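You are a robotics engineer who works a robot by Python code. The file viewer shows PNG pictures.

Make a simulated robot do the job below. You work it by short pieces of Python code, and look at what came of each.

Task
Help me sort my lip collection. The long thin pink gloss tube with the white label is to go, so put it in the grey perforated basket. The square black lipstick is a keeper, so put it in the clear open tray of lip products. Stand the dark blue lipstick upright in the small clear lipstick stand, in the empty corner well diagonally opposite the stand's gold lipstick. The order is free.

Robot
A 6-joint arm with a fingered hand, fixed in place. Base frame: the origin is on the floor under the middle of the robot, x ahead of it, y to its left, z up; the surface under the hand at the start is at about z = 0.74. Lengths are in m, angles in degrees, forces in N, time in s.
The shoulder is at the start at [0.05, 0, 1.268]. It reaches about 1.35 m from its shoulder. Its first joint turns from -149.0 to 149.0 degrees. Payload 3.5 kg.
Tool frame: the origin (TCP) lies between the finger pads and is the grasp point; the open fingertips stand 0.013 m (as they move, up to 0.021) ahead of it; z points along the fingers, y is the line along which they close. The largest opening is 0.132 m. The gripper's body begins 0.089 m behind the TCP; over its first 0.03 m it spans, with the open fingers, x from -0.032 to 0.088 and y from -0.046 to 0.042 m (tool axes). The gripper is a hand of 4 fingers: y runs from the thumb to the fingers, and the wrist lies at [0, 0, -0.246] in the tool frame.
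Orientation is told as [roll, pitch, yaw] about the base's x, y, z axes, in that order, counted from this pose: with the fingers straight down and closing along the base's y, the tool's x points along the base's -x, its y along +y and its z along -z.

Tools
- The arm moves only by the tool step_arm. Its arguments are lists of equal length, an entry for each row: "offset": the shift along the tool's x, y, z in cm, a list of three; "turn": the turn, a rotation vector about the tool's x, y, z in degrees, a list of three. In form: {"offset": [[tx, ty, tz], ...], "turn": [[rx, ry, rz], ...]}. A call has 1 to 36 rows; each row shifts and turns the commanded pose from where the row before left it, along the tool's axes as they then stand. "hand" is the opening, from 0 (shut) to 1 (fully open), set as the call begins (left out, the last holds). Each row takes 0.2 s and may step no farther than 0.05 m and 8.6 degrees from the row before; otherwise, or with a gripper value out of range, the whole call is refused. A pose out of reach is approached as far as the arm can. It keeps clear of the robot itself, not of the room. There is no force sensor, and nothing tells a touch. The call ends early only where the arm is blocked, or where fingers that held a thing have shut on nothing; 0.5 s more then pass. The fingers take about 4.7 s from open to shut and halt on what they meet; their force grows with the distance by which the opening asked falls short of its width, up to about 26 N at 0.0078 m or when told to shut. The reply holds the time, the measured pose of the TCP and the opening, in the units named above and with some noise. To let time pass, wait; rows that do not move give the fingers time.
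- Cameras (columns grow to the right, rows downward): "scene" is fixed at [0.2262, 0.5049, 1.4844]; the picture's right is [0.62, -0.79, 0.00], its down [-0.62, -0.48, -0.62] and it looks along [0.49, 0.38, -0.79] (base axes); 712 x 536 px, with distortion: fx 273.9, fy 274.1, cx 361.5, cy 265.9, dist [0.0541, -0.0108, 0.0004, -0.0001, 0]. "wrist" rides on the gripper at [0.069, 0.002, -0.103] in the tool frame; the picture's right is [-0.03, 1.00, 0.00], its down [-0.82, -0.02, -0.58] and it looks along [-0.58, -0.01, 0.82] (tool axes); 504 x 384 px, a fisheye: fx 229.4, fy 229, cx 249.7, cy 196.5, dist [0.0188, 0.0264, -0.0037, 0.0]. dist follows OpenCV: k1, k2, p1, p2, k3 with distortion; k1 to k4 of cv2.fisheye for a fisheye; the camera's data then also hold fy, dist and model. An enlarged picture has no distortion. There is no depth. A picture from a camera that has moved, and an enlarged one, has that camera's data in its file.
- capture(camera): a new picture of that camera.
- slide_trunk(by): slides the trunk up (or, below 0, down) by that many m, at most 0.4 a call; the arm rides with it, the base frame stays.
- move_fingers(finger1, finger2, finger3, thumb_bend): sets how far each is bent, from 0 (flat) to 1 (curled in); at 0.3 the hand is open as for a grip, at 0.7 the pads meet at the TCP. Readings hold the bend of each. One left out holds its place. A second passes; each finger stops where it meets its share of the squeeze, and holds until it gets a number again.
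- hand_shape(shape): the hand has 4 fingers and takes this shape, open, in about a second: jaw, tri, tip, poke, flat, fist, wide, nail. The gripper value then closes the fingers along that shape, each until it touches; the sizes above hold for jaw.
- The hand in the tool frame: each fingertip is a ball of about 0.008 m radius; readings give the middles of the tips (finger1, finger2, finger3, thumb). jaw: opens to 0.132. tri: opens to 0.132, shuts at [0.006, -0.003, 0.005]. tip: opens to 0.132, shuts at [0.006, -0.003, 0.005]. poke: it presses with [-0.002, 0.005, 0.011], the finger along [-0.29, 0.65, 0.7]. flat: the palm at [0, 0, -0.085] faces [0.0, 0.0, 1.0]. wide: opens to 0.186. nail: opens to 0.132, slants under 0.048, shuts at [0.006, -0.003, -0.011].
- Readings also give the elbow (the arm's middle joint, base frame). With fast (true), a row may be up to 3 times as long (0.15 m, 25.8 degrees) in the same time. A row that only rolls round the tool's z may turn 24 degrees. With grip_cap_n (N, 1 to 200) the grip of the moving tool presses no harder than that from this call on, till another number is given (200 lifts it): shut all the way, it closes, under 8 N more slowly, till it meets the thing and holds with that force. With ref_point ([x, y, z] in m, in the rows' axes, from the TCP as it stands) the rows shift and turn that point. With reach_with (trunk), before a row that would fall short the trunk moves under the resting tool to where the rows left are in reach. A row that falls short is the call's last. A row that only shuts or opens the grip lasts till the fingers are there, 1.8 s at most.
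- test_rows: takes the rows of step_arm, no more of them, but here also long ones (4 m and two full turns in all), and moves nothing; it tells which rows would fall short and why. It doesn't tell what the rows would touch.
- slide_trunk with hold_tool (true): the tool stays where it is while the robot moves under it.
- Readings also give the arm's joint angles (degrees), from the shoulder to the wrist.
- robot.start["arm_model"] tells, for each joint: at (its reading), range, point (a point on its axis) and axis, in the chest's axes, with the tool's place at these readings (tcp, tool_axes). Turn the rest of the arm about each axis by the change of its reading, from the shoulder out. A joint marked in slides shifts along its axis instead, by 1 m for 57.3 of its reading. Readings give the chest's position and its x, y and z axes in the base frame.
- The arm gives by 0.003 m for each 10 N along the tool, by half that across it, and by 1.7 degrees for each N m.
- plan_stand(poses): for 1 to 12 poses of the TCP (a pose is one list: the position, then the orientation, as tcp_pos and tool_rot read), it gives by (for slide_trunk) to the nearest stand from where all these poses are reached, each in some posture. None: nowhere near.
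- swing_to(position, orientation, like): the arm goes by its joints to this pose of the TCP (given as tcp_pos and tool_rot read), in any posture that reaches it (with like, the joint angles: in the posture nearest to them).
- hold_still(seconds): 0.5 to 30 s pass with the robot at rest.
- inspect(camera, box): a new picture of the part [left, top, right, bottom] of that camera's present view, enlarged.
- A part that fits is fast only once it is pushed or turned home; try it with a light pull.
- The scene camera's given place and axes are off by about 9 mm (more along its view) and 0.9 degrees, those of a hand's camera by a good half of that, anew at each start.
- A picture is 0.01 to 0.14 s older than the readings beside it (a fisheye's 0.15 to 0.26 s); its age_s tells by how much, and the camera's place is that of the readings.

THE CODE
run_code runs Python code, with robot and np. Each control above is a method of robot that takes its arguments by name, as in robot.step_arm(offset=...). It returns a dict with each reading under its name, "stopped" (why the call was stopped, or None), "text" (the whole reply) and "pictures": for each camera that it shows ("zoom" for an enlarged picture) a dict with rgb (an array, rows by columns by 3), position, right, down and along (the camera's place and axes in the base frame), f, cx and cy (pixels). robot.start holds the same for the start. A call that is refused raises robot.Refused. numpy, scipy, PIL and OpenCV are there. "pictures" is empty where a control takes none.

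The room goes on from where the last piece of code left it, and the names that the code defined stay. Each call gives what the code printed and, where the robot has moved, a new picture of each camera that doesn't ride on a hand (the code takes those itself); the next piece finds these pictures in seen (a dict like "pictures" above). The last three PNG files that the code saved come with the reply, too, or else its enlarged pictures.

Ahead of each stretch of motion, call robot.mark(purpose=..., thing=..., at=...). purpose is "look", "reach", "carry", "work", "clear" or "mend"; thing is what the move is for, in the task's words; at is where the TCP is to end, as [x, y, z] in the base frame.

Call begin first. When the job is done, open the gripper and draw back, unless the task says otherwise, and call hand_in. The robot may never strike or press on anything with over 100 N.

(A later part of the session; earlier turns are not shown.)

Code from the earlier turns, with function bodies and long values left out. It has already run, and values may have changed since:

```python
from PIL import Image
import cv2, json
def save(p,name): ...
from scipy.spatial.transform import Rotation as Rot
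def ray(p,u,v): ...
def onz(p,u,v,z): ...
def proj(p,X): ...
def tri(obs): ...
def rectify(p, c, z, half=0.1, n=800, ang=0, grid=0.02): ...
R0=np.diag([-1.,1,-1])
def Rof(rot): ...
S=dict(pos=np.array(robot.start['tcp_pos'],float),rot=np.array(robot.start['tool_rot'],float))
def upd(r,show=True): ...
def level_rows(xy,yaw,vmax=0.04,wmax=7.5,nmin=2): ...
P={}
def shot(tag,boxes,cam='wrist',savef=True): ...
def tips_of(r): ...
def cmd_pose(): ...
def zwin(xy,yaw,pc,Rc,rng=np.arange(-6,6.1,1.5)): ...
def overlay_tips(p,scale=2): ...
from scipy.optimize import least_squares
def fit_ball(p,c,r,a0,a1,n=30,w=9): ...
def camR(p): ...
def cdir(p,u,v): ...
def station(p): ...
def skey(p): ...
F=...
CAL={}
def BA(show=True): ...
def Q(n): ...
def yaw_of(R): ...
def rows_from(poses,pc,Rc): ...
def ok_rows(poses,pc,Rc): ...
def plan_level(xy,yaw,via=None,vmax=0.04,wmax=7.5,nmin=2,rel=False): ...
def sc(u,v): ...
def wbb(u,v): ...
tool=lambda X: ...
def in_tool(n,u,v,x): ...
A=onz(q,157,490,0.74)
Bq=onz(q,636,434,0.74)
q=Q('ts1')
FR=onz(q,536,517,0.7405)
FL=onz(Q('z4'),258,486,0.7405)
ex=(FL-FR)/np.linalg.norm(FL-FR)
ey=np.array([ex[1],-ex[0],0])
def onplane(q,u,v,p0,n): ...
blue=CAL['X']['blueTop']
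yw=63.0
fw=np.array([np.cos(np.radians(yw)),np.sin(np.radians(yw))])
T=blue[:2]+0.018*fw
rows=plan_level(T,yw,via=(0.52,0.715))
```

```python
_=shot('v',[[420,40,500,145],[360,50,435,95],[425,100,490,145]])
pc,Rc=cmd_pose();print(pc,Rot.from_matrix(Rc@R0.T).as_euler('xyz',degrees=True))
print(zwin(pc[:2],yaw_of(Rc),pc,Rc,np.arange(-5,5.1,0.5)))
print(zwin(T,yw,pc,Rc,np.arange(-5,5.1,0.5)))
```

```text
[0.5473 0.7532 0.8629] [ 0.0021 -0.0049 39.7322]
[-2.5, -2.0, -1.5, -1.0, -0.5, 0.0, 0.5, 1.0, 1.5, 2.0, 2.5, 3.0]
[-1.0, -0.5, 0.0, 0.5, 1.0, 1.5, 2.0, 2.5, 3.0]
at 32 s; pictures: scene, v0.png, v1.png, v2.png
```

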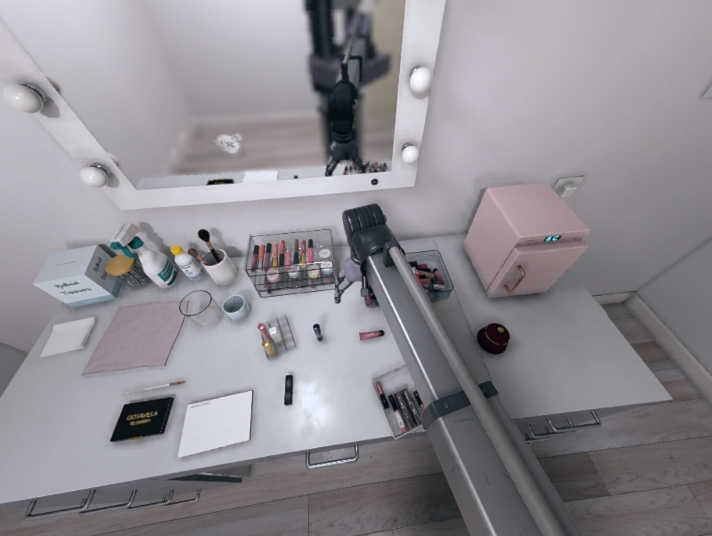

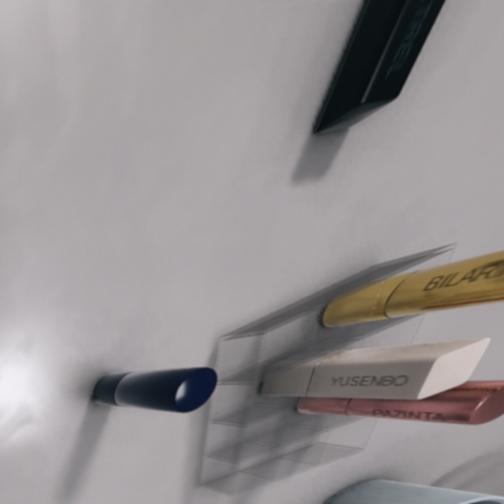

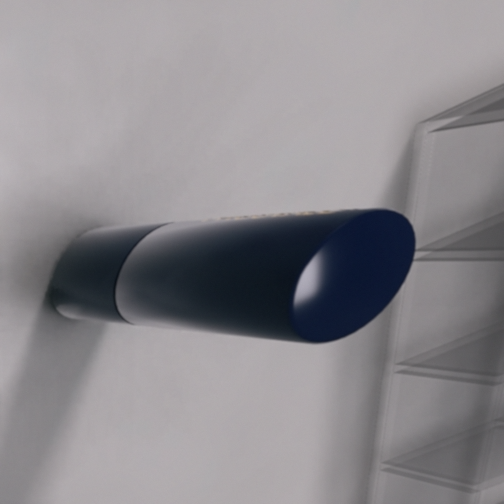

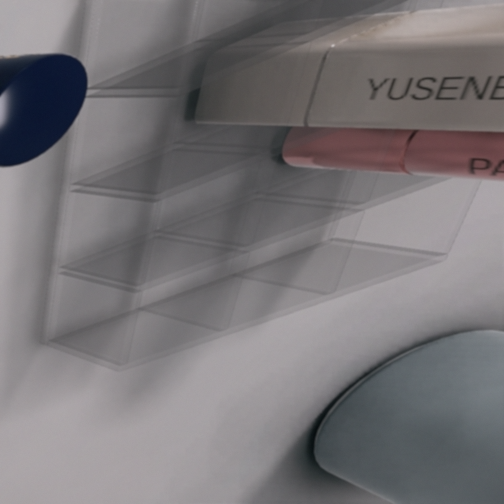

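```python
F['stBRt']=[('ts1',381,75),('v2',121,371)]
F['stFRb']=[('ts1',536,517),('b0',45,207),('v1',418,122)]
F['stFLt']=[('v0',457,243),('b0',300,153),('z4',228,447)]
F['blueTop'].append(('v1',354,276))
F['white'].append(('v0',455,368))
F['bkLowFar'].append(('v0',314,133))
BA()
print(onz(Q('v2'),43,343,0.7405),onz(Q('v2'),447,259,CAL['X']['stBRt'][2]))
blue=CAL['X']['blueTop'];T=blue[:2]+0.018*fw;print(T)
```

```text
mount [ 0.0025 -0.0022 -0.0059] [ 0.007   0.0225 -0.0994] scene [ 0.0021 -0.0008  0.0058] [ 0.2953 -0.425   0.6419]
yunA [0.4725 0.7088 0.747 ] sd [0.0014 0.0011 0.0033] [0.6 0.3 0.5]
yunB [0.4889 0.7264 0.7466] sd [0.0015 0.0012 0.0033] [0.1 0.1 0.2]
trBR [0.607  0.5027 0.7698] sd [0.0015 0.001  0.0024] [0.8 1.2 0.2]
trFR [0.5448 0.3906 0.7692] sd [0.0014 0.0012 0.0025] [0.4 0.8 1.1]
trFL [0.3356 0.5062 0.7659] sd [0.001  0.0011 0.0032] [1.9 2.1]
tyA [0.4836 0.503  0.7625] sd [0.0011 0.0009 0.0023] [0.5 0.2 0.6]
tyB [0.5046 0.4941 0.7655] sd [0.0012 0.0009 0.0023] [0.8 0.9 0.7]
glA [0.3184 0.6858 0.7436] sd [0.0006 0.0007 0.0045] [0.3 0.3 0.2 0.1]
glB [0.3321 0.6722 0.7423] sd [0.0006 0.0006 0.0033] [0.6 0.3 0.7 0.6]
bkA [0.282  0.8025 0.7546] sd [0.0007 0.0011 0.0015] [0.4 0.4 0.2 0.3]
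bkB [0.2349 0.7555 0.7545] sd [0.0008 0.0009 0.0015] [0.6 0.2 0.4 0.2]
gold [0.3006 0.879  0.8133] sd [0.0008 0.0021 0.0031] [0.5 0.5]
pink [0.3232 0.9211 0.8208] sd [0.0008 0.0024 0.0031] [0.3 0.3]
white [0.3344 0.8895 0.8149] sd [0.0008 0.0014 0.0019] [0.7 0.7 0.5]
stFRb [0.351  0.8375 0.7394] sd [0.0007 0.0011 0.0017] [0.4 1.3 1.1]
stFLb [0.2824 0.8714 0.7424] sd [0.0008 0.0024 0.0042] [0.8 0.9]
bell [0.6979 0.4228 0.8095] sd [0.0024 0.0014 0.0041] [0.6 0.3 0.6]
redcap [0.7467 0.7112 0.7972] sd [0.003  0.0018 0.0039] [0.3 0.9]
bkLowNear [0.2465 0.7444 0.7392] sd [0.0013 0.0013 0.0025] [0.1 0.1]
bkLowFar [0.293  0.7908 0.7391] sd [0.0007 0.0014 0.0018] [0.4 0.3 0.3]
glline [0.365  0.7188 0.7494] sd [0.0008 0.0008 0.0019] [0.7 0.6 0.3 0.2]
gllabel [0.3683 0.7304 0.7501] sd [0.0008 0.0009 0.0018] [0.3 0.9 0.6]
blueTop [0.4102 0.8062 0.8158] sd [0.0006 0.0007 0.001 ] [1.1 0.5 0.6]
bkSeamTop [0.2511 0.773  0.7537] sd [0.0008 0.0011 0.0017] [0.4 0.2 0.4]
bkSeamLow [0.2631 0.7607 0.7397] sd [0.001  0.0015 0.0025] [0.6 0.6]
stBRt [0.3976 0.9278 0.7684] sd [0.0009 0.0015 0.0018] [0. 0.]
stFLt [0.2826 0.8736 0.7678] sd [0.0008 0.0015 0.0023] [0.2 0.4 0.4]
tips [0.2 1.3 1.4 2.5 1.1 1.  0.3 0.1]
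[0.398  0.9268 0.7405] [0.3295 0.9629 0.7684]
[0.4184 0.8223]
at 32 s; pictures: none, as the robot has not moved
```

```python
def go_level(xy,yaw,tries=3,plan={},**kw):
    for i in range(tries):
        r=robot.step_arm(**plan_level(xy,yaw,**plan),**kw);upd(r,False)
        if 'out of reach' not in r['text'] or r['stopped']: break
        print('fell short at',r['tcp_pos']);plan={k:v for k,v in plan.items() if k!='via'}
    print(r['text']);return r
robot.mark(purpose='reach',thing='dark blue lipstick',at=[float(T[0]),float(T[1]),0.79])
r=go_level(T,yw,plan=dict(vmax=0.025),hand=0.27)
_=shot('x',[None,[200,95,290,195]])
```

```text
n 9 dz [-0.  1.  1.  2.  3.  3.  3.  2.  2.] True
fell short at [0.5036, 0.7753, 0.8649]
n 6 dz [0. 1. 2. 2. 3. 3.] True
clock: 36.0
tcp_pos: [0.4203, 0.8176, 0.8632]
tool_rot: [0.1, 0.2, 63.0]
grip_width: 0.035
shape: nail
bend: [0.64, 0.64, 0.64, 0.48]
fingertips: [[0.0179, 0.0255, -0.0107], [-0.0176, 0.0245, -0.0115], [-0.0177, -0.0248, -0.011], [0.0183, -0.0257, -0.0104]]
joint angles: [-65.7, 0.0, 12.0, 12.1, 0.1, -90.2, -87.3]
elbow: [0.3811, 0.73, 1.1116]
joints allow a turn about the tool's z of: [260.0, -80.0]
trunk travel left (down, up): [-0.776, 0.194]
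chest position: [-0.0002, -0.0003, 1.1106]
chest axes: [[1.0, 0.0, 0.0], [0.0, 1.0, 0.0001], [0.0, -0.0001, 1.0]]
at 36 s; pictures: scene, x0.png, x1.png
```

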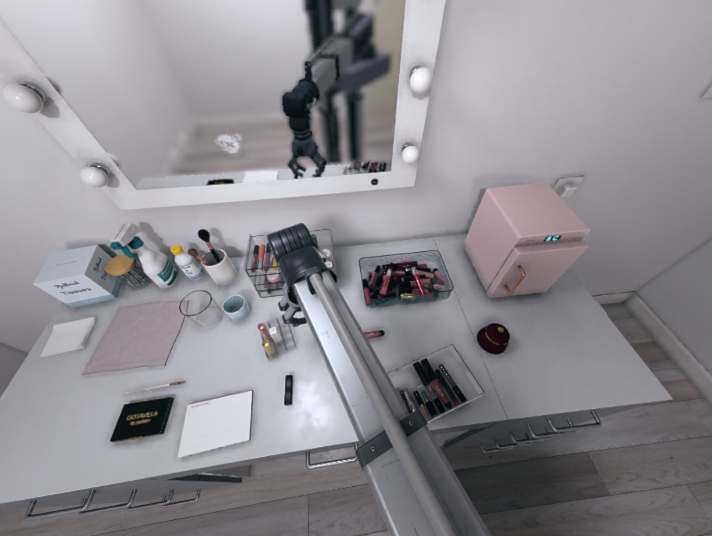

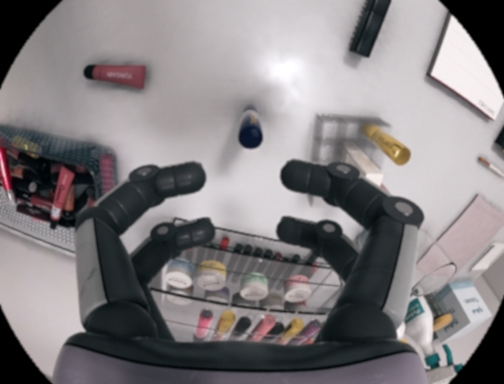

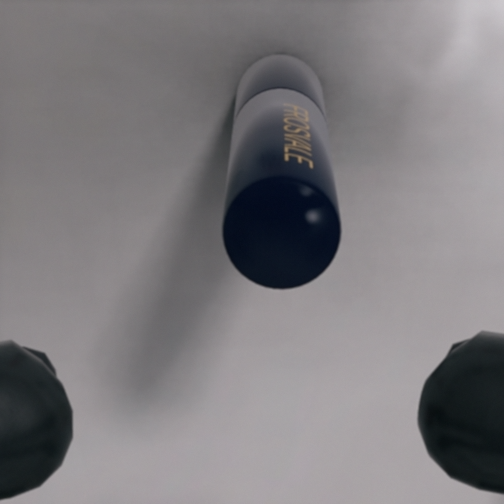

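```python
upd(robot.hold_still(seconds=0.5))
_=shot('y',[[200,95,290,195],[305,100,420,185]])
print(cmd_pose()[0], station(P['y0'])[0])
```

```text
clock: 36.5
tcp_pos: [0.4205, 0.8177, 0.8631]
tool_rot: [0.0, 0.2, 63.0]
grip_width: 0.035
shape: nail
bend: [0.64, 0.64, 0.64, 0.48]
fingertips: [[0.0179, 0.0255, -0.0107], [-0.0176, 0.0245, -0.0115], [-0.0177, -0.0248, -0.011], [0.0183, -0.0257, -0.0104]]
joint angles: [-65.6, 0.0, 12.0, 12.1, 0.1, -90.2, -87.3]
elbow: [0.3817, 0.7245, 1.1105]
trunk travel left (down, up): [-0.776, 0.194]
chest position: [-0.0002, -0.0002, 1.1106]
chest axes: [[1.0, 0.0, 0.0], [0.0, 1.0, 0.0], [0.0, 0.0, 1.0]]
[0.4189 0.8221 0.8657] [0.4205 0.8178 0.8634]
at 37 s; pictures: scene, y0.png, y1.png
```

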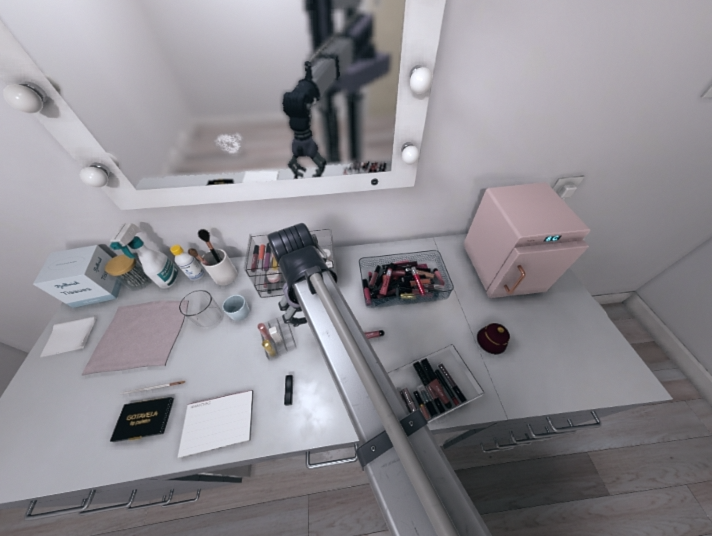

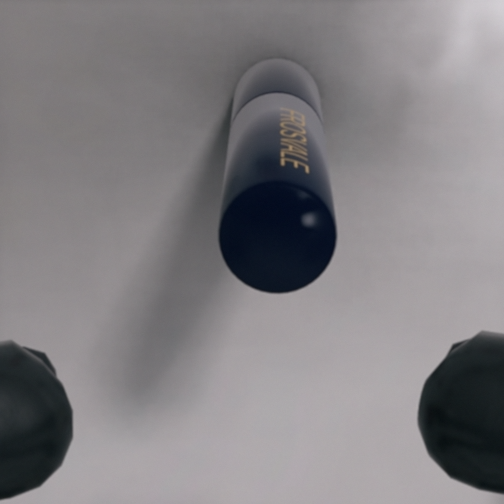

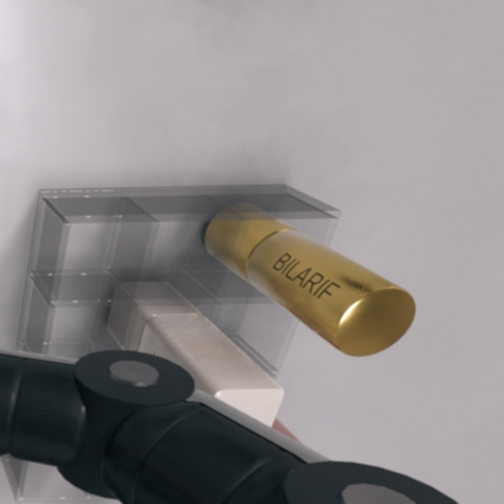

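```python
F['blueTop'].append(('y0',277.5,236.5))
F['stFRb'].append(('y1',40,190));F['stFLb'].append(('y1',288,184));F['stFLt'].append(('y1',341,211));F['gold'].append(('y1',376,323))
BA(False)
for k in ('blueTop','stFRb','stFLb','stFLt','stBRt','gold'):print(k,CAL['X'][k])
print(CAL['mt'])
tp,tR=CAL['T'][skey(P['y0'])];print(tp,Rot.from_matrix(tR@R0.T).as_euler('xyz',degrees=True))
q=Q('y0')
for z in (0.814,0.816,0.818):
    X=onz(q,277.5,236.5,z);print(z,X,tR.T@(X-tp),np.linalg.norm(onz(q,218.5,236,z)-onz(q,336.5,236,z)))
X=onz(q,278,58,0.7405);print('base near edge',tR.T@(X-tp))
Image.fromarray(overlay_tips(Q('x0'))).save('ov.png')
```

```text
blueTop [0.4103 0.806  0.8157]
stFRb [0.351  0.8375 0.7391]
stFLb [0.2824 0.8725 0.7398]
stFLt [0.2826 0.8733 0.7676]
stBRt [0.3976 0.9277 0.7681]
gold [0.3006 0.8787 0.8131]
[ 0.0741  0.0047 -0.1063]
[0.4204 0.8182 0.8637] [ 0.0924  0.2243 62.9531]
0.814 [0.4106 0.8066 0.814 ] [0.0146 0.0034 0.0497] 0.01791199626850366
0.816 [0.4102 0.8059 0.816 ] [0.0154 0.0034 0.0477] 0.017682707114078596
0.818 [0.4099 0.8052 0.818 ] [0.0162 0.0034 0.0457] 0.017453417959653484
base near edge [0.0242 0.0038 0.1233]
at 37 s; pictures: ov.png
```

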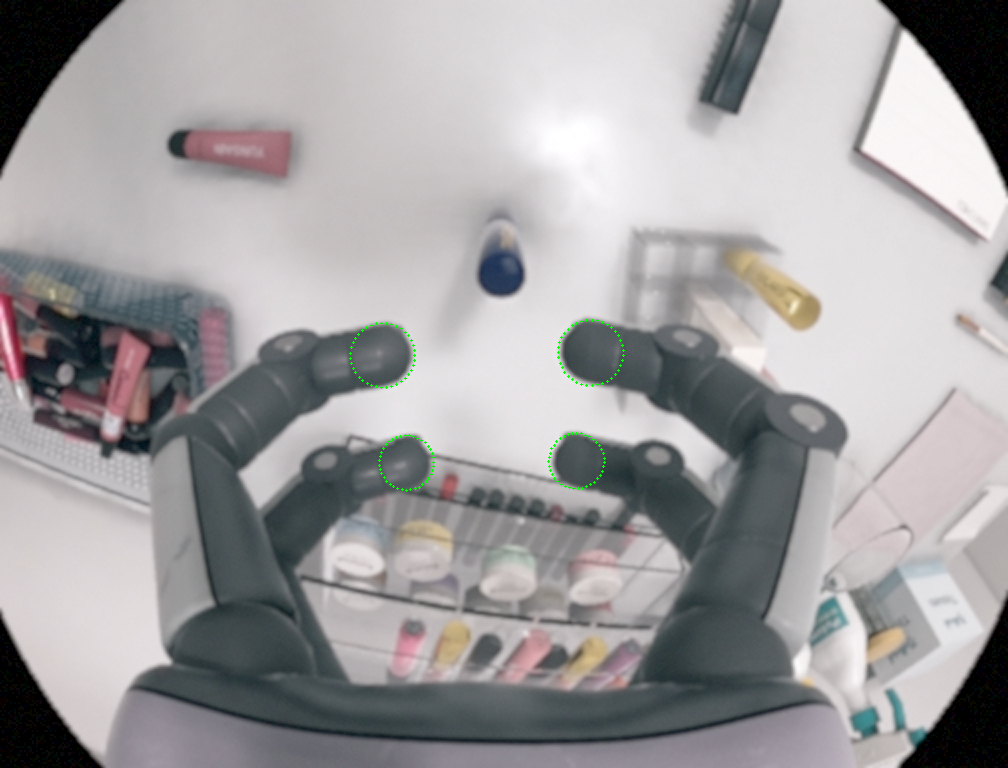

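```python
robot.mark(purpose='reach',thing='dark blue lipstick',at=[0.4185,0.822,0.791])
upd(robot.step_arm(offset=[[-0.27,0.34,0]],turn=[[0,0,0]]))
upd(robot.slide_trunk(by=float(0.791-S['pos'][2])))
_=shot('A',[[190,110,300,230],None])
```

```text
clock: 37.1
tcp_pos: [0.4186, 0.8227, 0.8652]
tool_rot: [0.0, 0.2, 63.0]
grip_width: 0.035
shape: nail
bend: [0.64, 0.64, 0.64, 0.48]
fingertips: [[0.0179, 0.0255, -0.0107], [-0.0176, 0.0245, -0.0115], [-0.0177, -0.0248, -0.011], [0.0183, -0.0257, -0.0104]]
joint angles: [-65.9, 0.0, 12.1, 12.2, 0.1, -90.2, -87.0]
elbow: [0.3759, 0.734, 1.1097]
joints allow a turn about the tool's z of: [260.0, -80.0]
trunk travel left (down, up): [-0.776, 0.194]
chest position: [-0.0002, -0.0003, 1.1106]
chest axes: [[1.0, 0.0, 0.0], [0.0, 1.0, 0.0001], [0.0, -0.0001, 1.0]]
clock: 38.5
tcp_pos: [0.4185, 0.8239, 0.7905]
tool_rot: [0.0, 0.2, 63.0]
grip_width: 0.035
shape: nail
bend: [0.64, 0.64, 0.64, 0.48]
fingertips: [[0.0179, 0.0255, -0.0107], [-0.0176, 0.0245, -0.0115], [-0.0177, -0.0248, -0.011], [0.0183, -0.0257, -0.0104]]
joint angles: [-65.9, 0.0, 12.1, 12.2, 0.1, -90.2, -87.0]
elbow: [0.3765, 0.7327, 1.0378]
trunk travel left (down, up): [-0.702, 0.268]
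chest position: [-0.0001, 0.0002, 1.0359]
chest axes: [[1.0, 0.0, 0.0], [0.0, 1.0, 0.0], [0.0, 0.0, 1.0]]
at 39 s; pictures: scene, A0.png, A1.png
```

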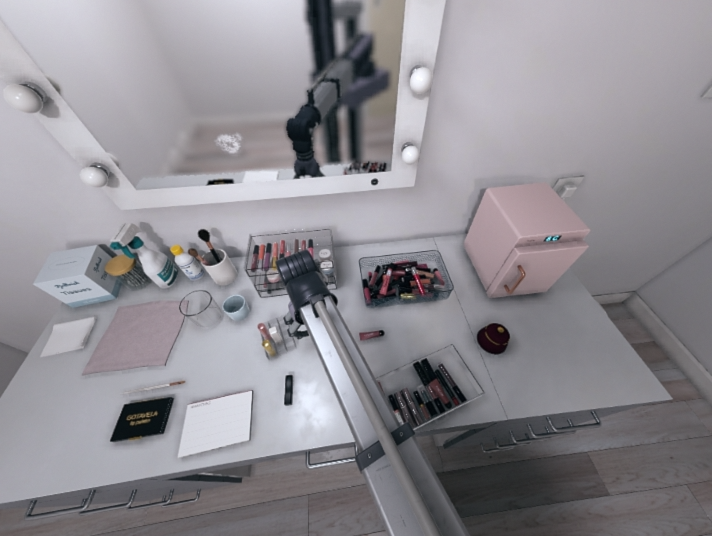

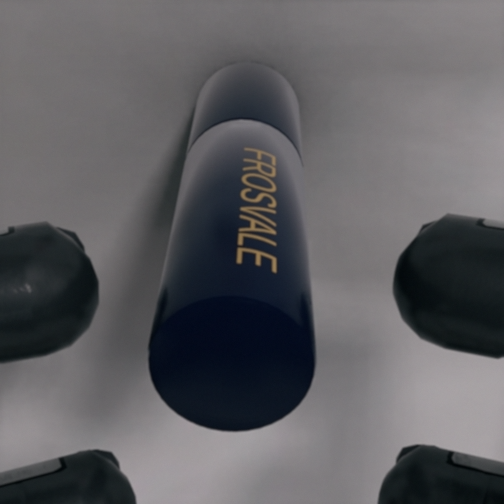

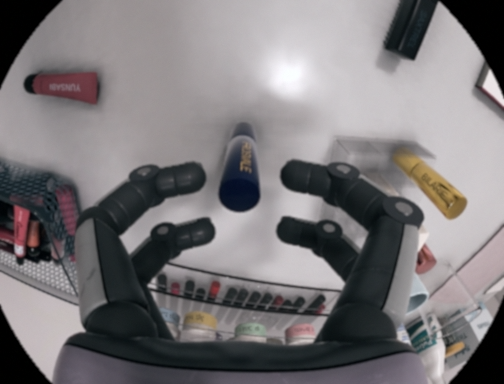

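```python
def tool_z(n,u,v,z):
    d=CAL['mR']@cdir(P[n],u,v);o=CAL['mt'];return o+d*(z-o[2])/d[2]
def circ(n,c,r,a0,a1,z,w=14):
    D,pts=fit_ball(P[n],c,r,a0,a1,n=40,w=w)
    X=np.array([tool_z(n,u,v,z) for u,v in pts])[:,:2]
    s=least_squares(lambda x:np.linalg.norm(X-x[:2],axis=1)-x[2],[*X.mean(0),0.009],loss='soft_l1',f_scale=1e-4)
    return s.x,np.std(s.fun)
tp,tR=station(P['A0']);print(tp)
for zt in (0.814,0.8157,0.8175):
    print(zt,circ('A0',(232,358),79,0,180,tp[2]-zt),circ('y0',(277.5,235),58,0,180,0.8637-zt,w=8))
print(tool_z('A0',248,61,tp[2]-0.7405))
```

```text
[0.4191 0.8239 0.7905]
0.814 (array([ 0.0157, -0.0013,  0.0092]), np.float64(2.685608995978643e-05)) (array([0.0144, 0.0033, 0.0089]), np.float64(2.4043284177557503e-05))
0.8157 (array([ 0.0169, -0.0012,  0.0091]), np.float64(2.629823354046933e-05)) (array([0.0151, 0.0034, 0.0088]), np.float64(2.3780241724407488e-05))
0.8175 (array([ 0.0181, -0.0011,  0.0089]), np.float64(2.5707980779950422e-05)) (array([0.0158, 0.0034, 0.0087]), np.float64(2.3501770259131272e-05))
[ 0.0274 -0.0006  0.05  ]
at 39 s; pictures: none, as the robot has not moved
```

```python
upd(robot.step_arm(offset=[[0,0,0]],turn=[[0,0,0]],hand=0.0,grip_cap_n=5))
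_=shot('B',[[190,110,300,250],None])
```

```text
clock: 40.4
tcp_pos: [0.4186, 0.824, 0.7904]
tool_rot: [0.0, 0.2, 63.0]
grip_width: 0.0072
shape: nail
bend: [0.72, 0.76, 0.75, 0.55]
fingertips: [[0.0185, 0.0137, -0.0109], [-0.0183, 0.006, -0.012], [-0.0176, -0.0056, -0.0115], [0.0183, -0.0157, -0.0111]]
joint angles: [-65.9, 0.0, 12.1, 12.2, 0.1, -90.2, -87.0]
elbow: [0.3765, 0.7327, 1.0378]
joints allow a turn about the tool's z of: [260.0, -80.0]
trunk travel left (down, up): [-0.702, 0.268]
chest position: [-0.0001, 0.0002, 1.0359]
chest axes: [[1.0, 0.0, 0.0], [0.0, 1.0, 0.0], [0.0, 0.0, 1.0]]
at 40 s; pictures: scene, B0.png, B1.png
```

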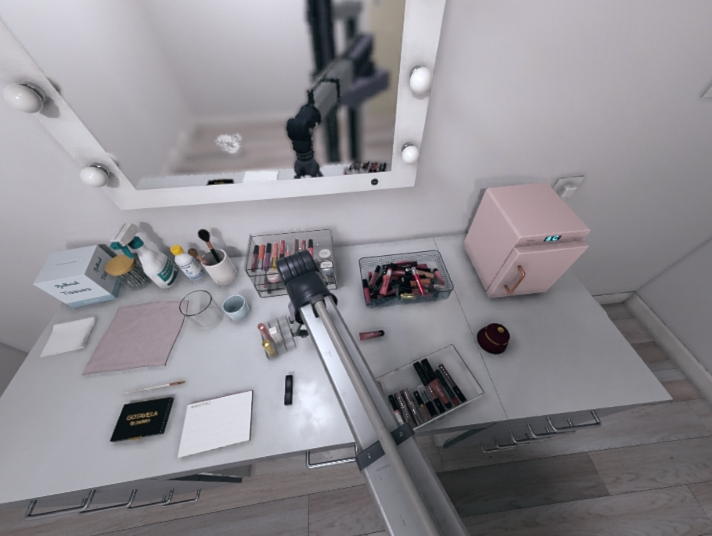

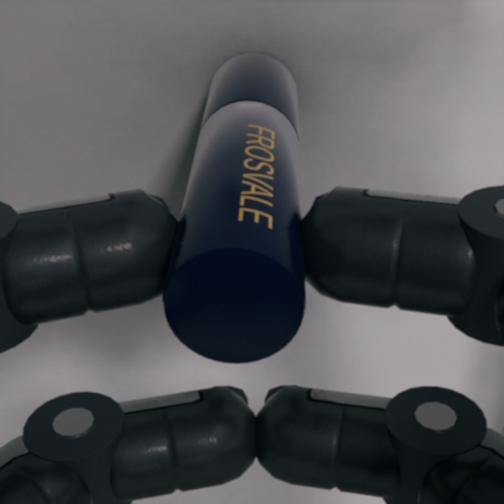

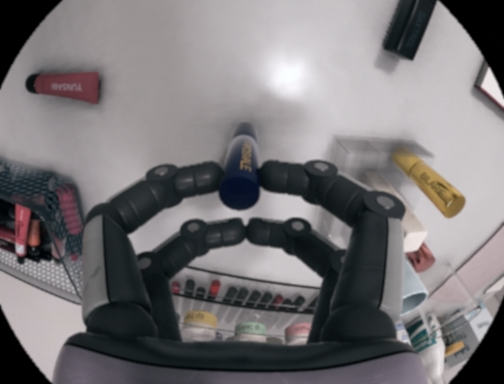

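```python
robot.mark(purpose='carry',thing='dark blue lipstick',at=[0.4186,0.824,0.835])
r=robot.slide_trunk(by=0.0445);upd(r)
_=shot('C',[[190,110,300,250],None])
```

```text
clock: 41.6
tcp_pos: [0.4182, 0.8234, 0.8358]
tool_rot: [0.0, 0.2, 63.0]
grip_width: 0.0071
shape: nail
bend: [0.72, 0.75, 0.75, 0.55]
fingertips: [[0.0185, 0.0137, -0.0109], [-0.0183, 0.006, -0.012], [-0.0178, -0.006, -0.0114], [0.0181, -0.0156, -0.0101]]
joint angles: [-65.9, 0.0, 12.1, 12.2, 0.1, -90.2, -87.0]
elbow: [0.3778, 0.733, 1.0809]
trunk travel left (down, up): [-0.747, 0.223]
chest position: [-0.0001, -0.0, 1.0826]
chest axes: [[1.0, 0.0, 0.0], [0.0, 1.0, 0.0], [0.0, 0.0, 1.0]]
at 42 s; pictures: scene, C0.png, C1.png
```

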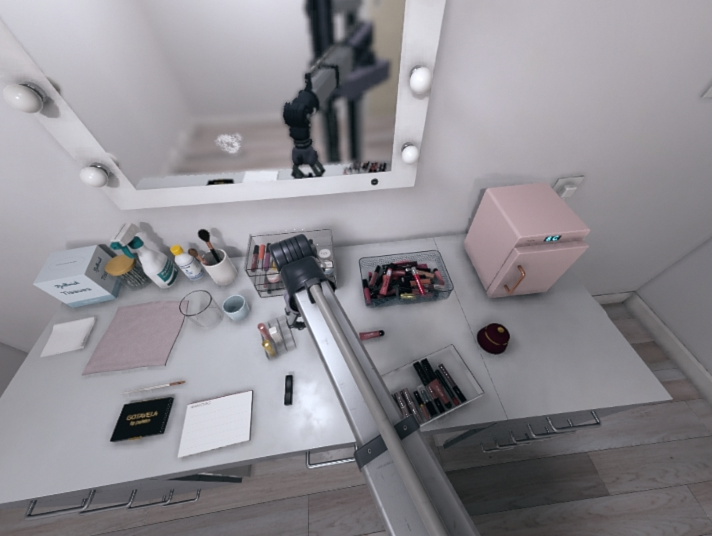

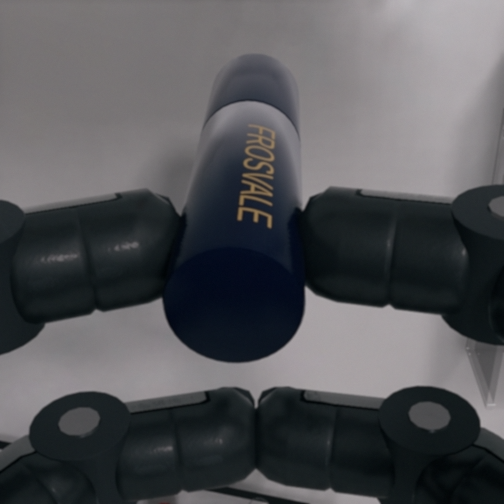

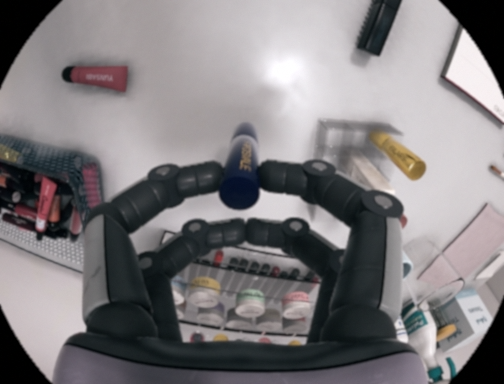

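```python
Xs=CAL['X'];FRc=Xs['stFRb'][:2];FLc=(Xs['stFLb'][:2]+Xs['stFLt'][:2])/2;BRc=Xs['stBRt'][:2]
ex=(FLc-FRc)/np.linalg.norm(FLc-FRc);ey=(BRc-FRc)/np.linalg.norm(BRc-FRc)
print(np.linalg.norm(FLc-FRc),np.linalg.norm(BRc-FRc),ex@ey)
W=BRc-0.0137*ey+0.0137*ex;yw=54.
T=W-(Rof([0,0,yw])@np.array([0.0183,-0.0008,0]))[:2];print(W,T)
robot.mark(purpose='carry',thing='dark blue lipstick',at=[float(T[0]),float(T[1]),0.795])
r=go_level(T,yw,plan=dict(vmax=0.02))
_=shot('D',[[195,55,345,175],[215,90,285,160],None])
```

```text
0.07713763608758205 0.10156517726293088 0.00040776987703217105
[0.3792 0.9219] [0.3893 0.9371]
n 9 dz [ 0. -0. -0.  0.  1.  1.  1.  0.  1.] True
clock: 43.8
tcp_pos: [0.3881, 0.9361, 0.8361]
tool_rot: [0.0, 0.0, 53.9]
grip_width: 0.0071
shape: nail
bend: [0.72, 0.75, 0.75, 0.55]
fingertips: [[0.0185, 0.0137, -0.0109], [-0.0183, 0.006, -0.012], [-0.0178, -0.006, -0.0114], [0.0181, -0.0156, -0.0101]]
joint angles: [-70.1, 0.0, 14.7, 14.8, 0.0, -89.9, -73.8]
elbow: [0.3528, 0.8448, 1.0832]
joints allow a turn about the tool's z of: [240.0, -90.0]
trunk travel left (down, up): [-0.747, 0.223]
chest position: [-0.0001, -0.0, 1.0826]
chest axes: [[1.0, 0.0, 0.0], [0.0, 1.0, 0.0], [0.0, 0.0, 1.0]]
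at 44 s; pictures: scene, D0.png, D1.png, D2.png
```

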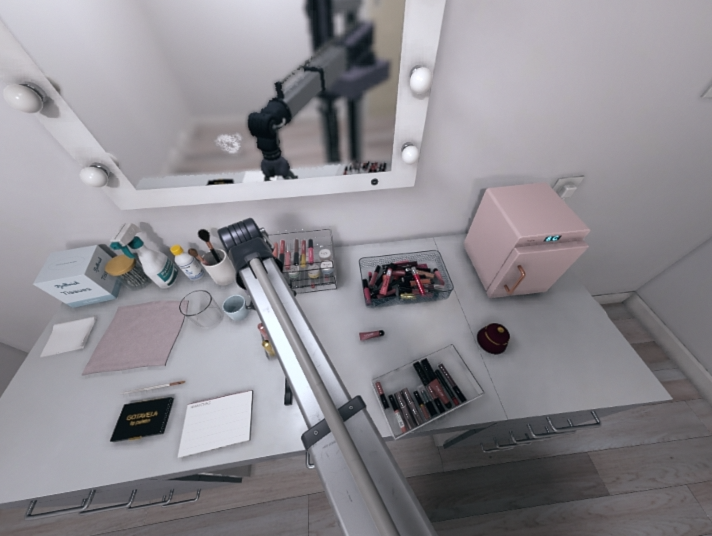

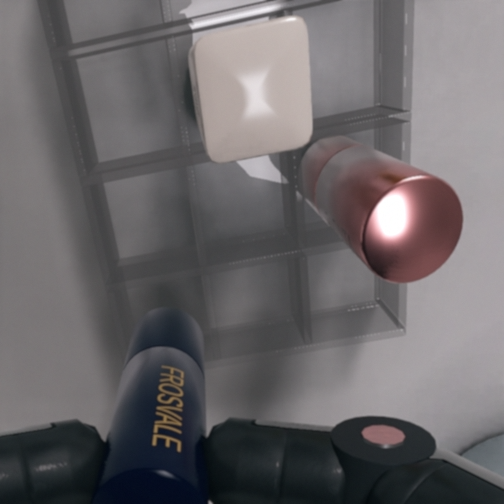

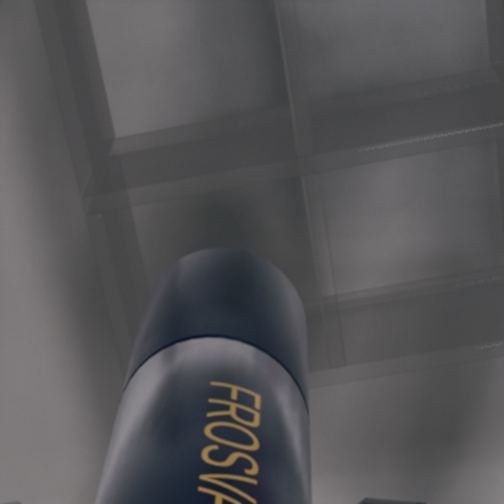

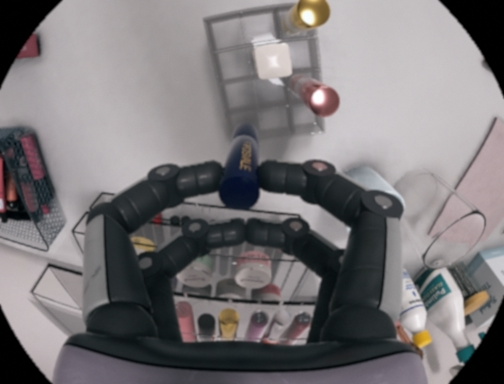

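```python
def well_view(n,name,zr=0.768):
    tp,tR=station(P[n]);ax=tp+tR@np.array([0.0183,-0.0007,0.049])
    im,f=rectify(Q(n),ax[:2],zr,half=0.04,n=800,ang=62.6,grid=0)
    im=np.clip((im.astype(float)-55)*3,0,255).astype(np.uint8)
    cv2.circle(im,(400,400),87,(255,0,0),1)
    w=np.array([400-(W-ax[:2])@ex*1e4,400-(W-ax[:2])@ey*1e4])
    cv2.rectangle(im,tuple((w-110).astype(int)),tuple((w+110).astype(int)),(0,255,0),1)
    Image.fromarray(im).save(name);print(ax,w)
well_view('D1','wv1.png');well_view('D0','wv0.png')
print(tool_z('D1',220,247,0.049),tool_z('C0',255,54,0.049),tool_z('B0',255,53,0.049))
```

```text
[0.3784 0.9211 0.7864] [403.6447 390.1515]
[0.3784 0.9211 0.7864] [403.6447 390.1515]
[0.0274 0.0004 0.049 ] [0.0273 0.0007 0.049 ] [0.0275 0.0007 0.049 ]
at 44 s; pictures: wv1.png, wv0.png
```

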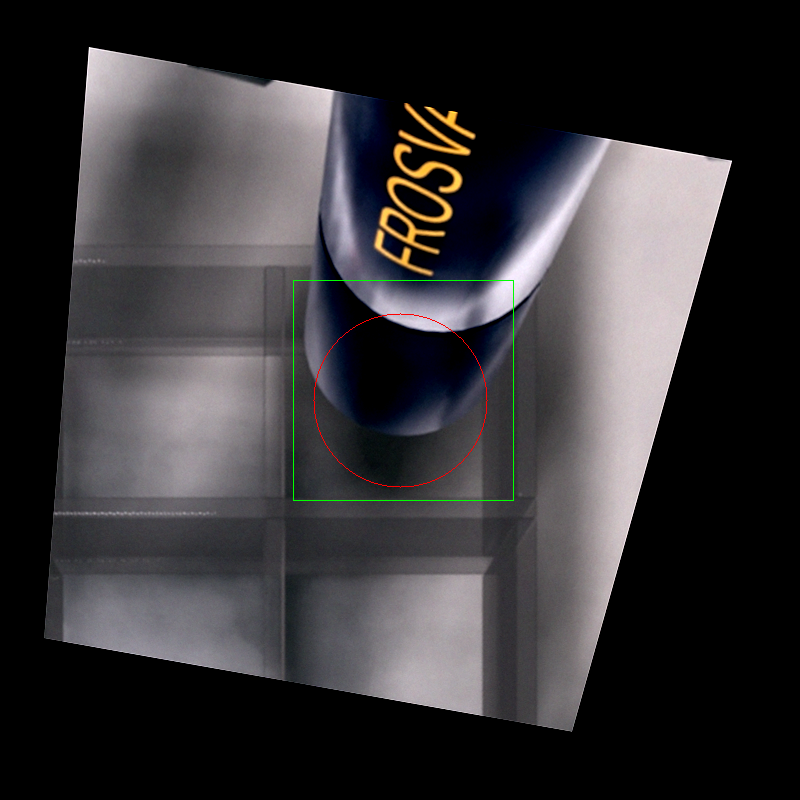

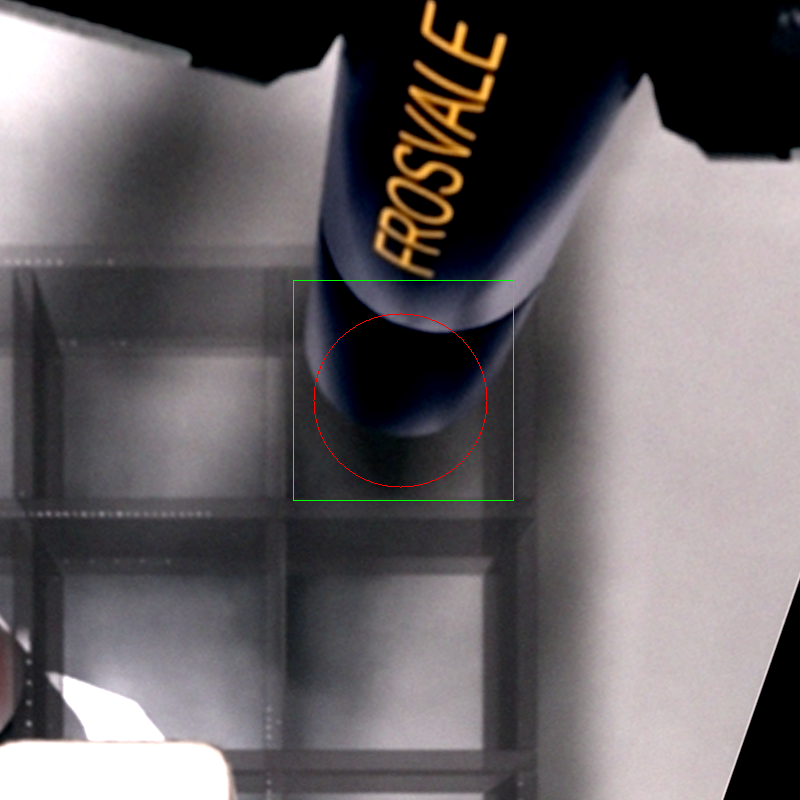

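```python
upd(robot.step_arm(offset=[[-0.16,-0.04,0]],turn=[[0,0,0]]),False);print(S['pos'])
upd(robot.slide_trunk(by=-0.0145))
_=shot('E',[[215,90,285,160]])
well_view('E0','wv1.png')
```

```text
[0.3907 0.9386 0.836 ]
clock: 45.2
tcp_pos: [0.3896, 0.9374, 0.8211]
tool_rot: [0.0, -0.1, 54.0]
grip_width: 0.0071
shape: nail
bend: [0.72, 0.75, 0.75, 0.55]
fingertips: [[0.0185, 0.0137, -0.0109], [-0.0183, 0.006, -0.012], [-0.0178, -0.006, -0.0114], [0.0181, -0.0156, -0.0101]]
joint angles: [-70.1, 0.0, 14.8, 14.9, 0.0, -89.9, -73.9]
elbow: [0.3522, 0.8448, 1.0653]
trunk travel left (down, up): [-0.732, 0.238]
chest position: [0.0013, 0.0004, 1.0656]
chest axes: [[1.0, 0.0, 0.0], [0.0, 1.0, 0.0], [0.0, 0.0, 1.0]]
[0.3801 0.9229 0.7713] [396.8939 413.7691]
at 45 s; pictures: scene, E0.png, wv1.png
```

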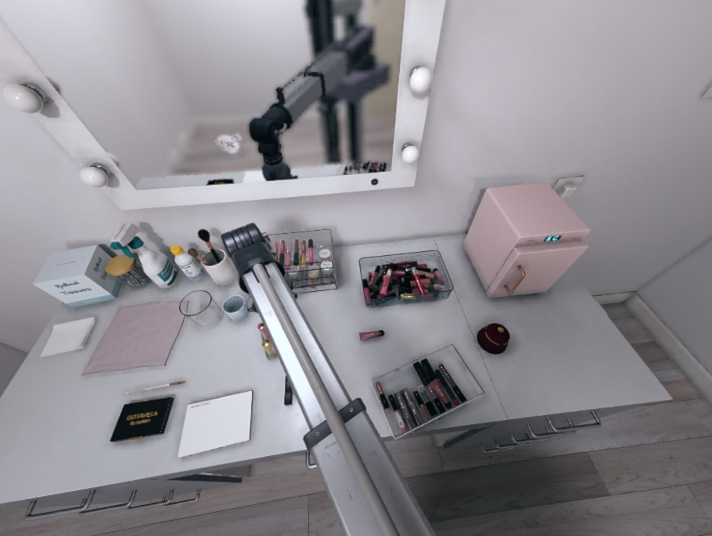

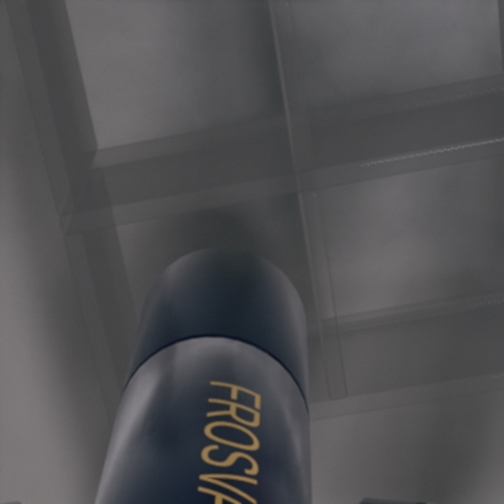

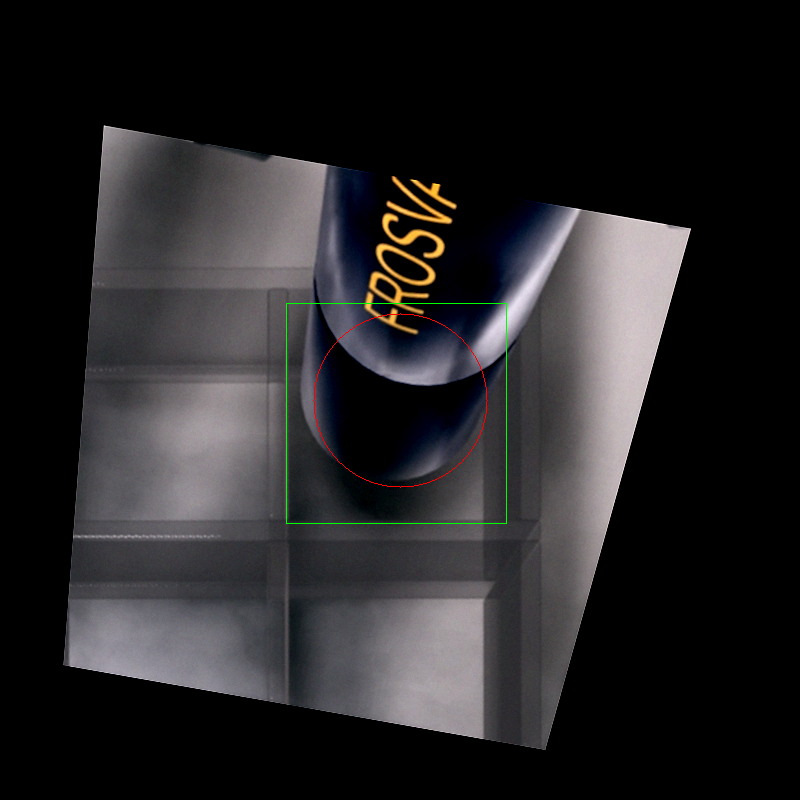

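```python
robot.mark(purpose='carry',thing='dark blue lipstick',at=[0.39,0.9375,0.794])
upd(robot.slide_trunk(by=-0.027))
_=shot('G',[[195,80,345,230],None])
```

```text
clock: 46.1
tcp_pos: [0.3888, 0.9379, 0.7943]
tool_rot: [0.0, -0.1, 54.0]
grip_width: 0.0072
shape: nail
bend: [0.72, 0.75, 0.75, 0.55]
fingertips: [[0.0185, 0.0137, -0.0109], [-0.0183, 0.006, -0.012], [-0.0178, -0.006, -0.0114], [0.0185, -0.0157, -0.011]]
joint angles: [-70.1, 0.0, 14.8, 14.9, 0.0, -89.9, -73.9]
elbow: [0.3549, 0.8449, 1.0381]
trunk travel left (down, up): [-0.705, 0.265]
chest position: [0.0, -0.0006, 1.0398]
chest axes: [[1.0, 0.0, 0.0001], [0.0, 1.0, 0.0001], [-0.0001, -0.0001, 1.0]]
at 46 s; pictures: scene, G0.png, G1.png
```

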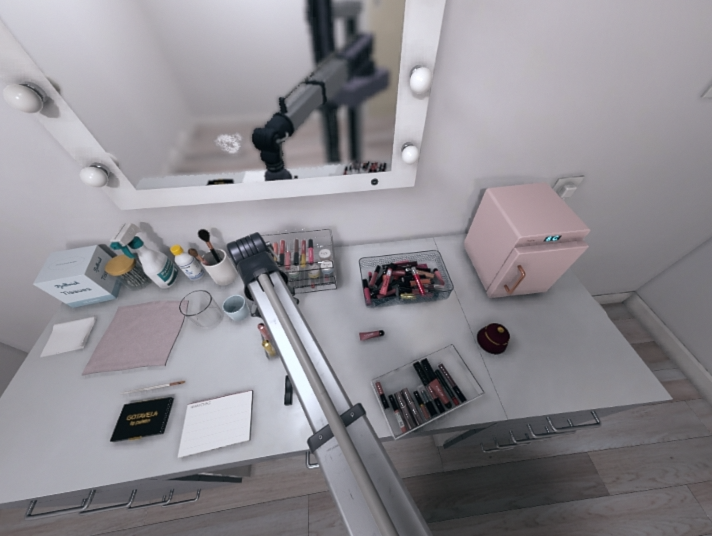

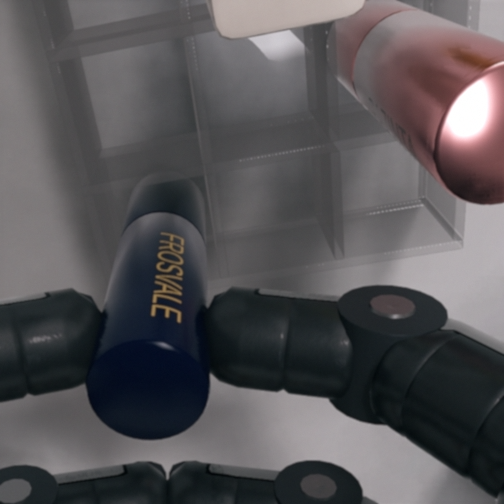

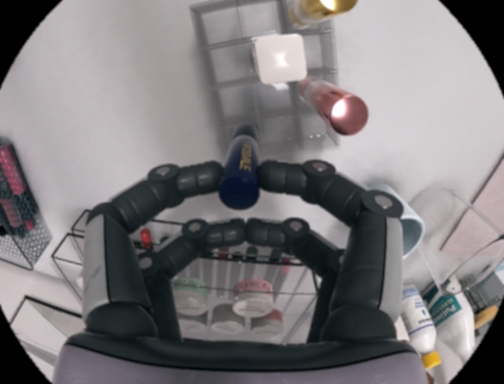

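```python
robot.mark(purpose='clear',thing='dark blue lipstick',at=[0.389,0.938,0.858])
upd(robot.step_arm(offset=[[0,0,0]],turn=[[0,0,0]],hand=0.28))
_=shot('H',[None],savef=False)
upd(robot.slide_trunk(by=float(0.858-S['pos'][2])))
_=shot('I',[[195,20,345,175],None])
```

```text
clock: 47.6
tcp_pos: [0.3889, 0.938, 0.7947]
tool_rot: [0.0, -0.1, 54.0]
grip_width: 0.0359
shape: nail
bend: [0.63, 0.64, 0.63, 0.47]
fingertips: [[0.018, 0.0272, -0.0113], [-0.0185, 0.026, -0.0105], [-0.0183, -0.0259, -0.0109], [0.0182, -0.0267, -0.0099]]
joint angles: [-70.1, 0.0, 14.8, 14.9, 0.0, -89.9, -73.9]
elbow: [0.3549, 0.8449, 1.0381]
joints allow a turn about the tool's z of: [240.0, -90.0]
trunk travel left (down, up): [-0.705, 0.265]
chest position: [0.0001, -0.0005, 1.0403]
chest axes: [[1.0, 0.0, 0.0], [0.0, 1.0, 0.0], [0.0, 0.0, 1.0]]
clock: 48.8
tcp_pos: [0.3902, 0.9385, 0.857]
tool_rot: [0.0, -0.1, 54.0]
grip_width: 0.0365
shape: nail
bend: [0.63, 0.64, 0.63, 0.49]
fingertips: [[0.018, 0.0272, -0.0113], [-0.0185, 0.026, -0.0105], [-0.0183, -0.0259, -0.0109], [0.0179, -0.0257, -0.0094]]
joint angles: [-70.1, 0.0, 14.8, 14.9, 0.0, -89.9, -73.9]
elbow: [0.3568, 0.8461, 1.1025]
trunk travel left (down, up): [-0.769, 0.201]
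chest position: [0.0011, -0.0002, 1.1037]
chest axes: [[1.0, 0.0, 0.0], [0.0, 1.0, -0.0001], [0.0, 0.0001, 1.0]]
at 49 s; pictures: scene, I0.png, I1.png
```

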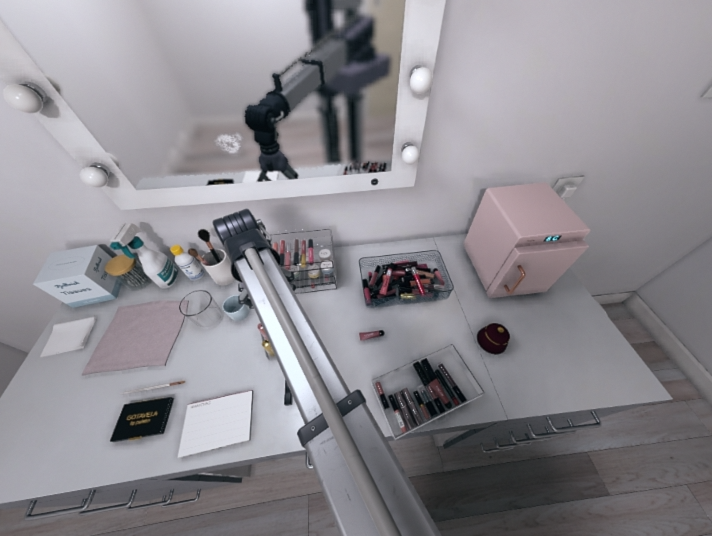

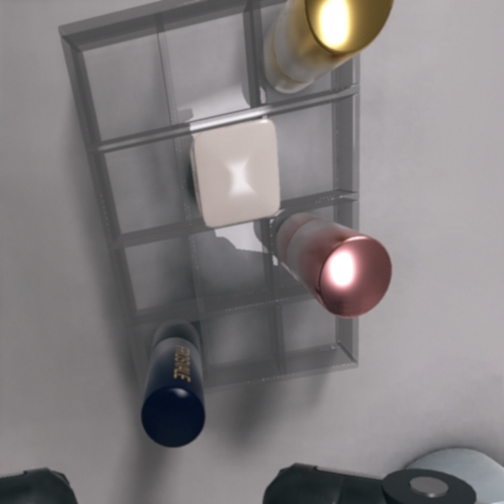

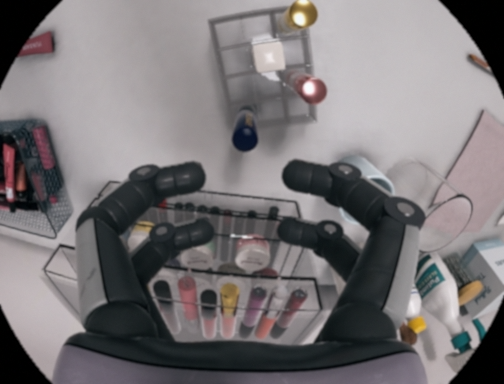

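```python
Xs=CAL['X'];K=np.mean([Xs[k] for k in ('bkA','bkB','bkLowNear','bkLowFar')],0)
dk=Xs['bkA']-Xs['bkB']+Xs['bkLowFar']-Xs['bkLowNear'];yk=np.degrees(np.arctan2(dk[1],dk[0]))-90
T=K[:2]-(Rof([0,0,yk])@np.array([0.018,0,0]))[:2];print(K,yk,T)
robot.mark(purpose='reach',thing='square black lipstick',at=[float(T[0]),float(T[1]),0.756])
upd(robot.hand_shape(shape='jaw'),False)
r=go_level(T,yk,plan=dict(wmax=8.3),hand=0.68,grip_cap_n=200)
_=shot('J',[[175,50,325,170],None])
```

```text
[0.2642 0.7731 0.7468] -45.013521565180184 [0.2769 0.7604]
n 18 dz [-0.5 -0.5  0.5  0.5  0.5  0.5  0.5  0.5  0.5  0.5  0.5 -0.5 -0.5 -1.5
 -1.5 -1.5 -1.5 -1. ] True
clock: 53.9
tcp_pos: [0.2774, 0.7606, 0.8568]
tool_rot: [0.2, 0.1, -44.9]
grip_width: 0.0885
shape: jaw
bend: [0.43, 0.43, 0.43, 0.43]
fingertips: [[0.0184, 0.0513, 0.0058], [-0.0176, 0.0524, 0.0047], [-0.0176, -0.0535, 0.0051], [0.0179, -0.0536, 0.0046]]
joint angles: [-73.3, 0.0, 8.9, 9.0, 0.0, -89.9, 28.2]
elbow: [0.2496, 0.6662, 1.1041]
joints allow a turn about the tool's z of: [140.0, -200.0]
trunk travel left (down, up): [-0.769, 0.201]
chest position: [0.0003, 0.0001, 1.1042]
chest axes: [[1.0, 0.0, 0.0], [0.0, 1.0, 0.0], [0.0, 0.0, 1.0]]
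at 54 s; pictures: scene, J0.png, J1.png
```

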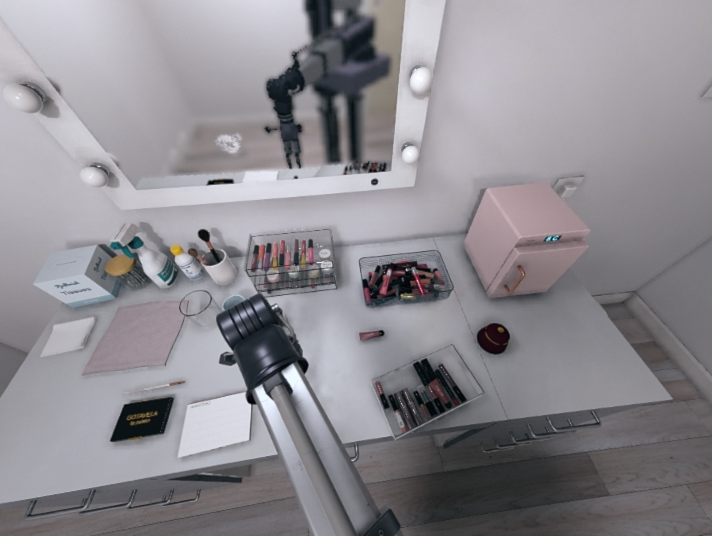

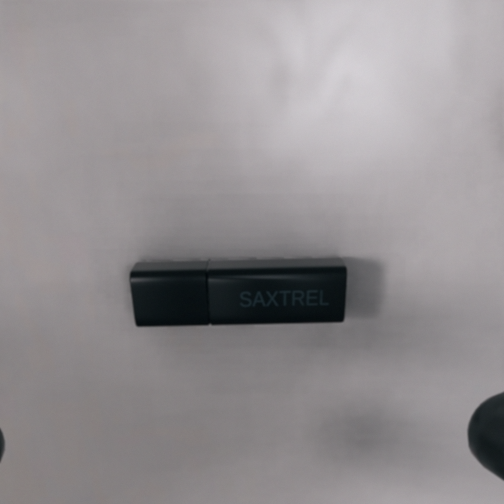

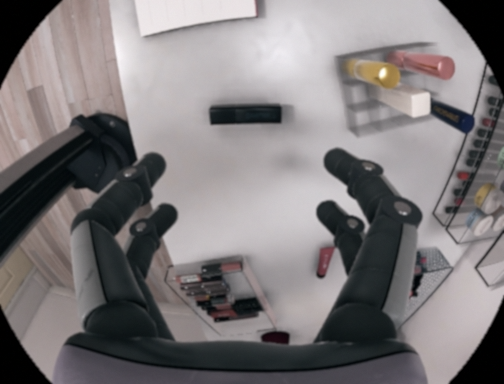

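```python
tp,tR=station(P['J0']);q=Q('J0')
for n,(u,v,z) in dict(lowL=(134,262,.741),lowR=(343,258,.741),topL=(130,275,.756),topR=(347,270,.756),farL=(136,326,.756),farR=(343,322,.756)).items():
    X=onz(q,u,v,z);print(n,X,Rof([0,0,-45]).T@(X-tp))
print([in_tool('J1',u,v,0.026) for u,v in [(371,168),(403,208),(130,174)]])
```

```text
lowL [0.2348 0.7563 0.741 ] [ 0.0266 -0.0341  0.1155]
lowR [0.2827 0.8037 0.741 ] [0.0263 0.0333 0.1155]
topL [0.2358 0.7565 0.756 ] [ 0.0261 -0.0332  0.1005]
topR [0.2824 0.8032 0.756 ] [0.026  0.0328 0.1005]
farL [0.2466 0.7455 0.756 ] [ 0.0106 -0.0333  0.1005]
farR [0.2933 0.7919 0.756 ] [0.0104 0.0325 0.1005]
[array([ 0.026 ,  0.0619, -0.0165]), array([ 0.026 ,  0.0615, -0.0478]), array([ 0.026 , -0.0543, -0.0176])]
at 54 s; pictures: none, as the robot has not moved
```

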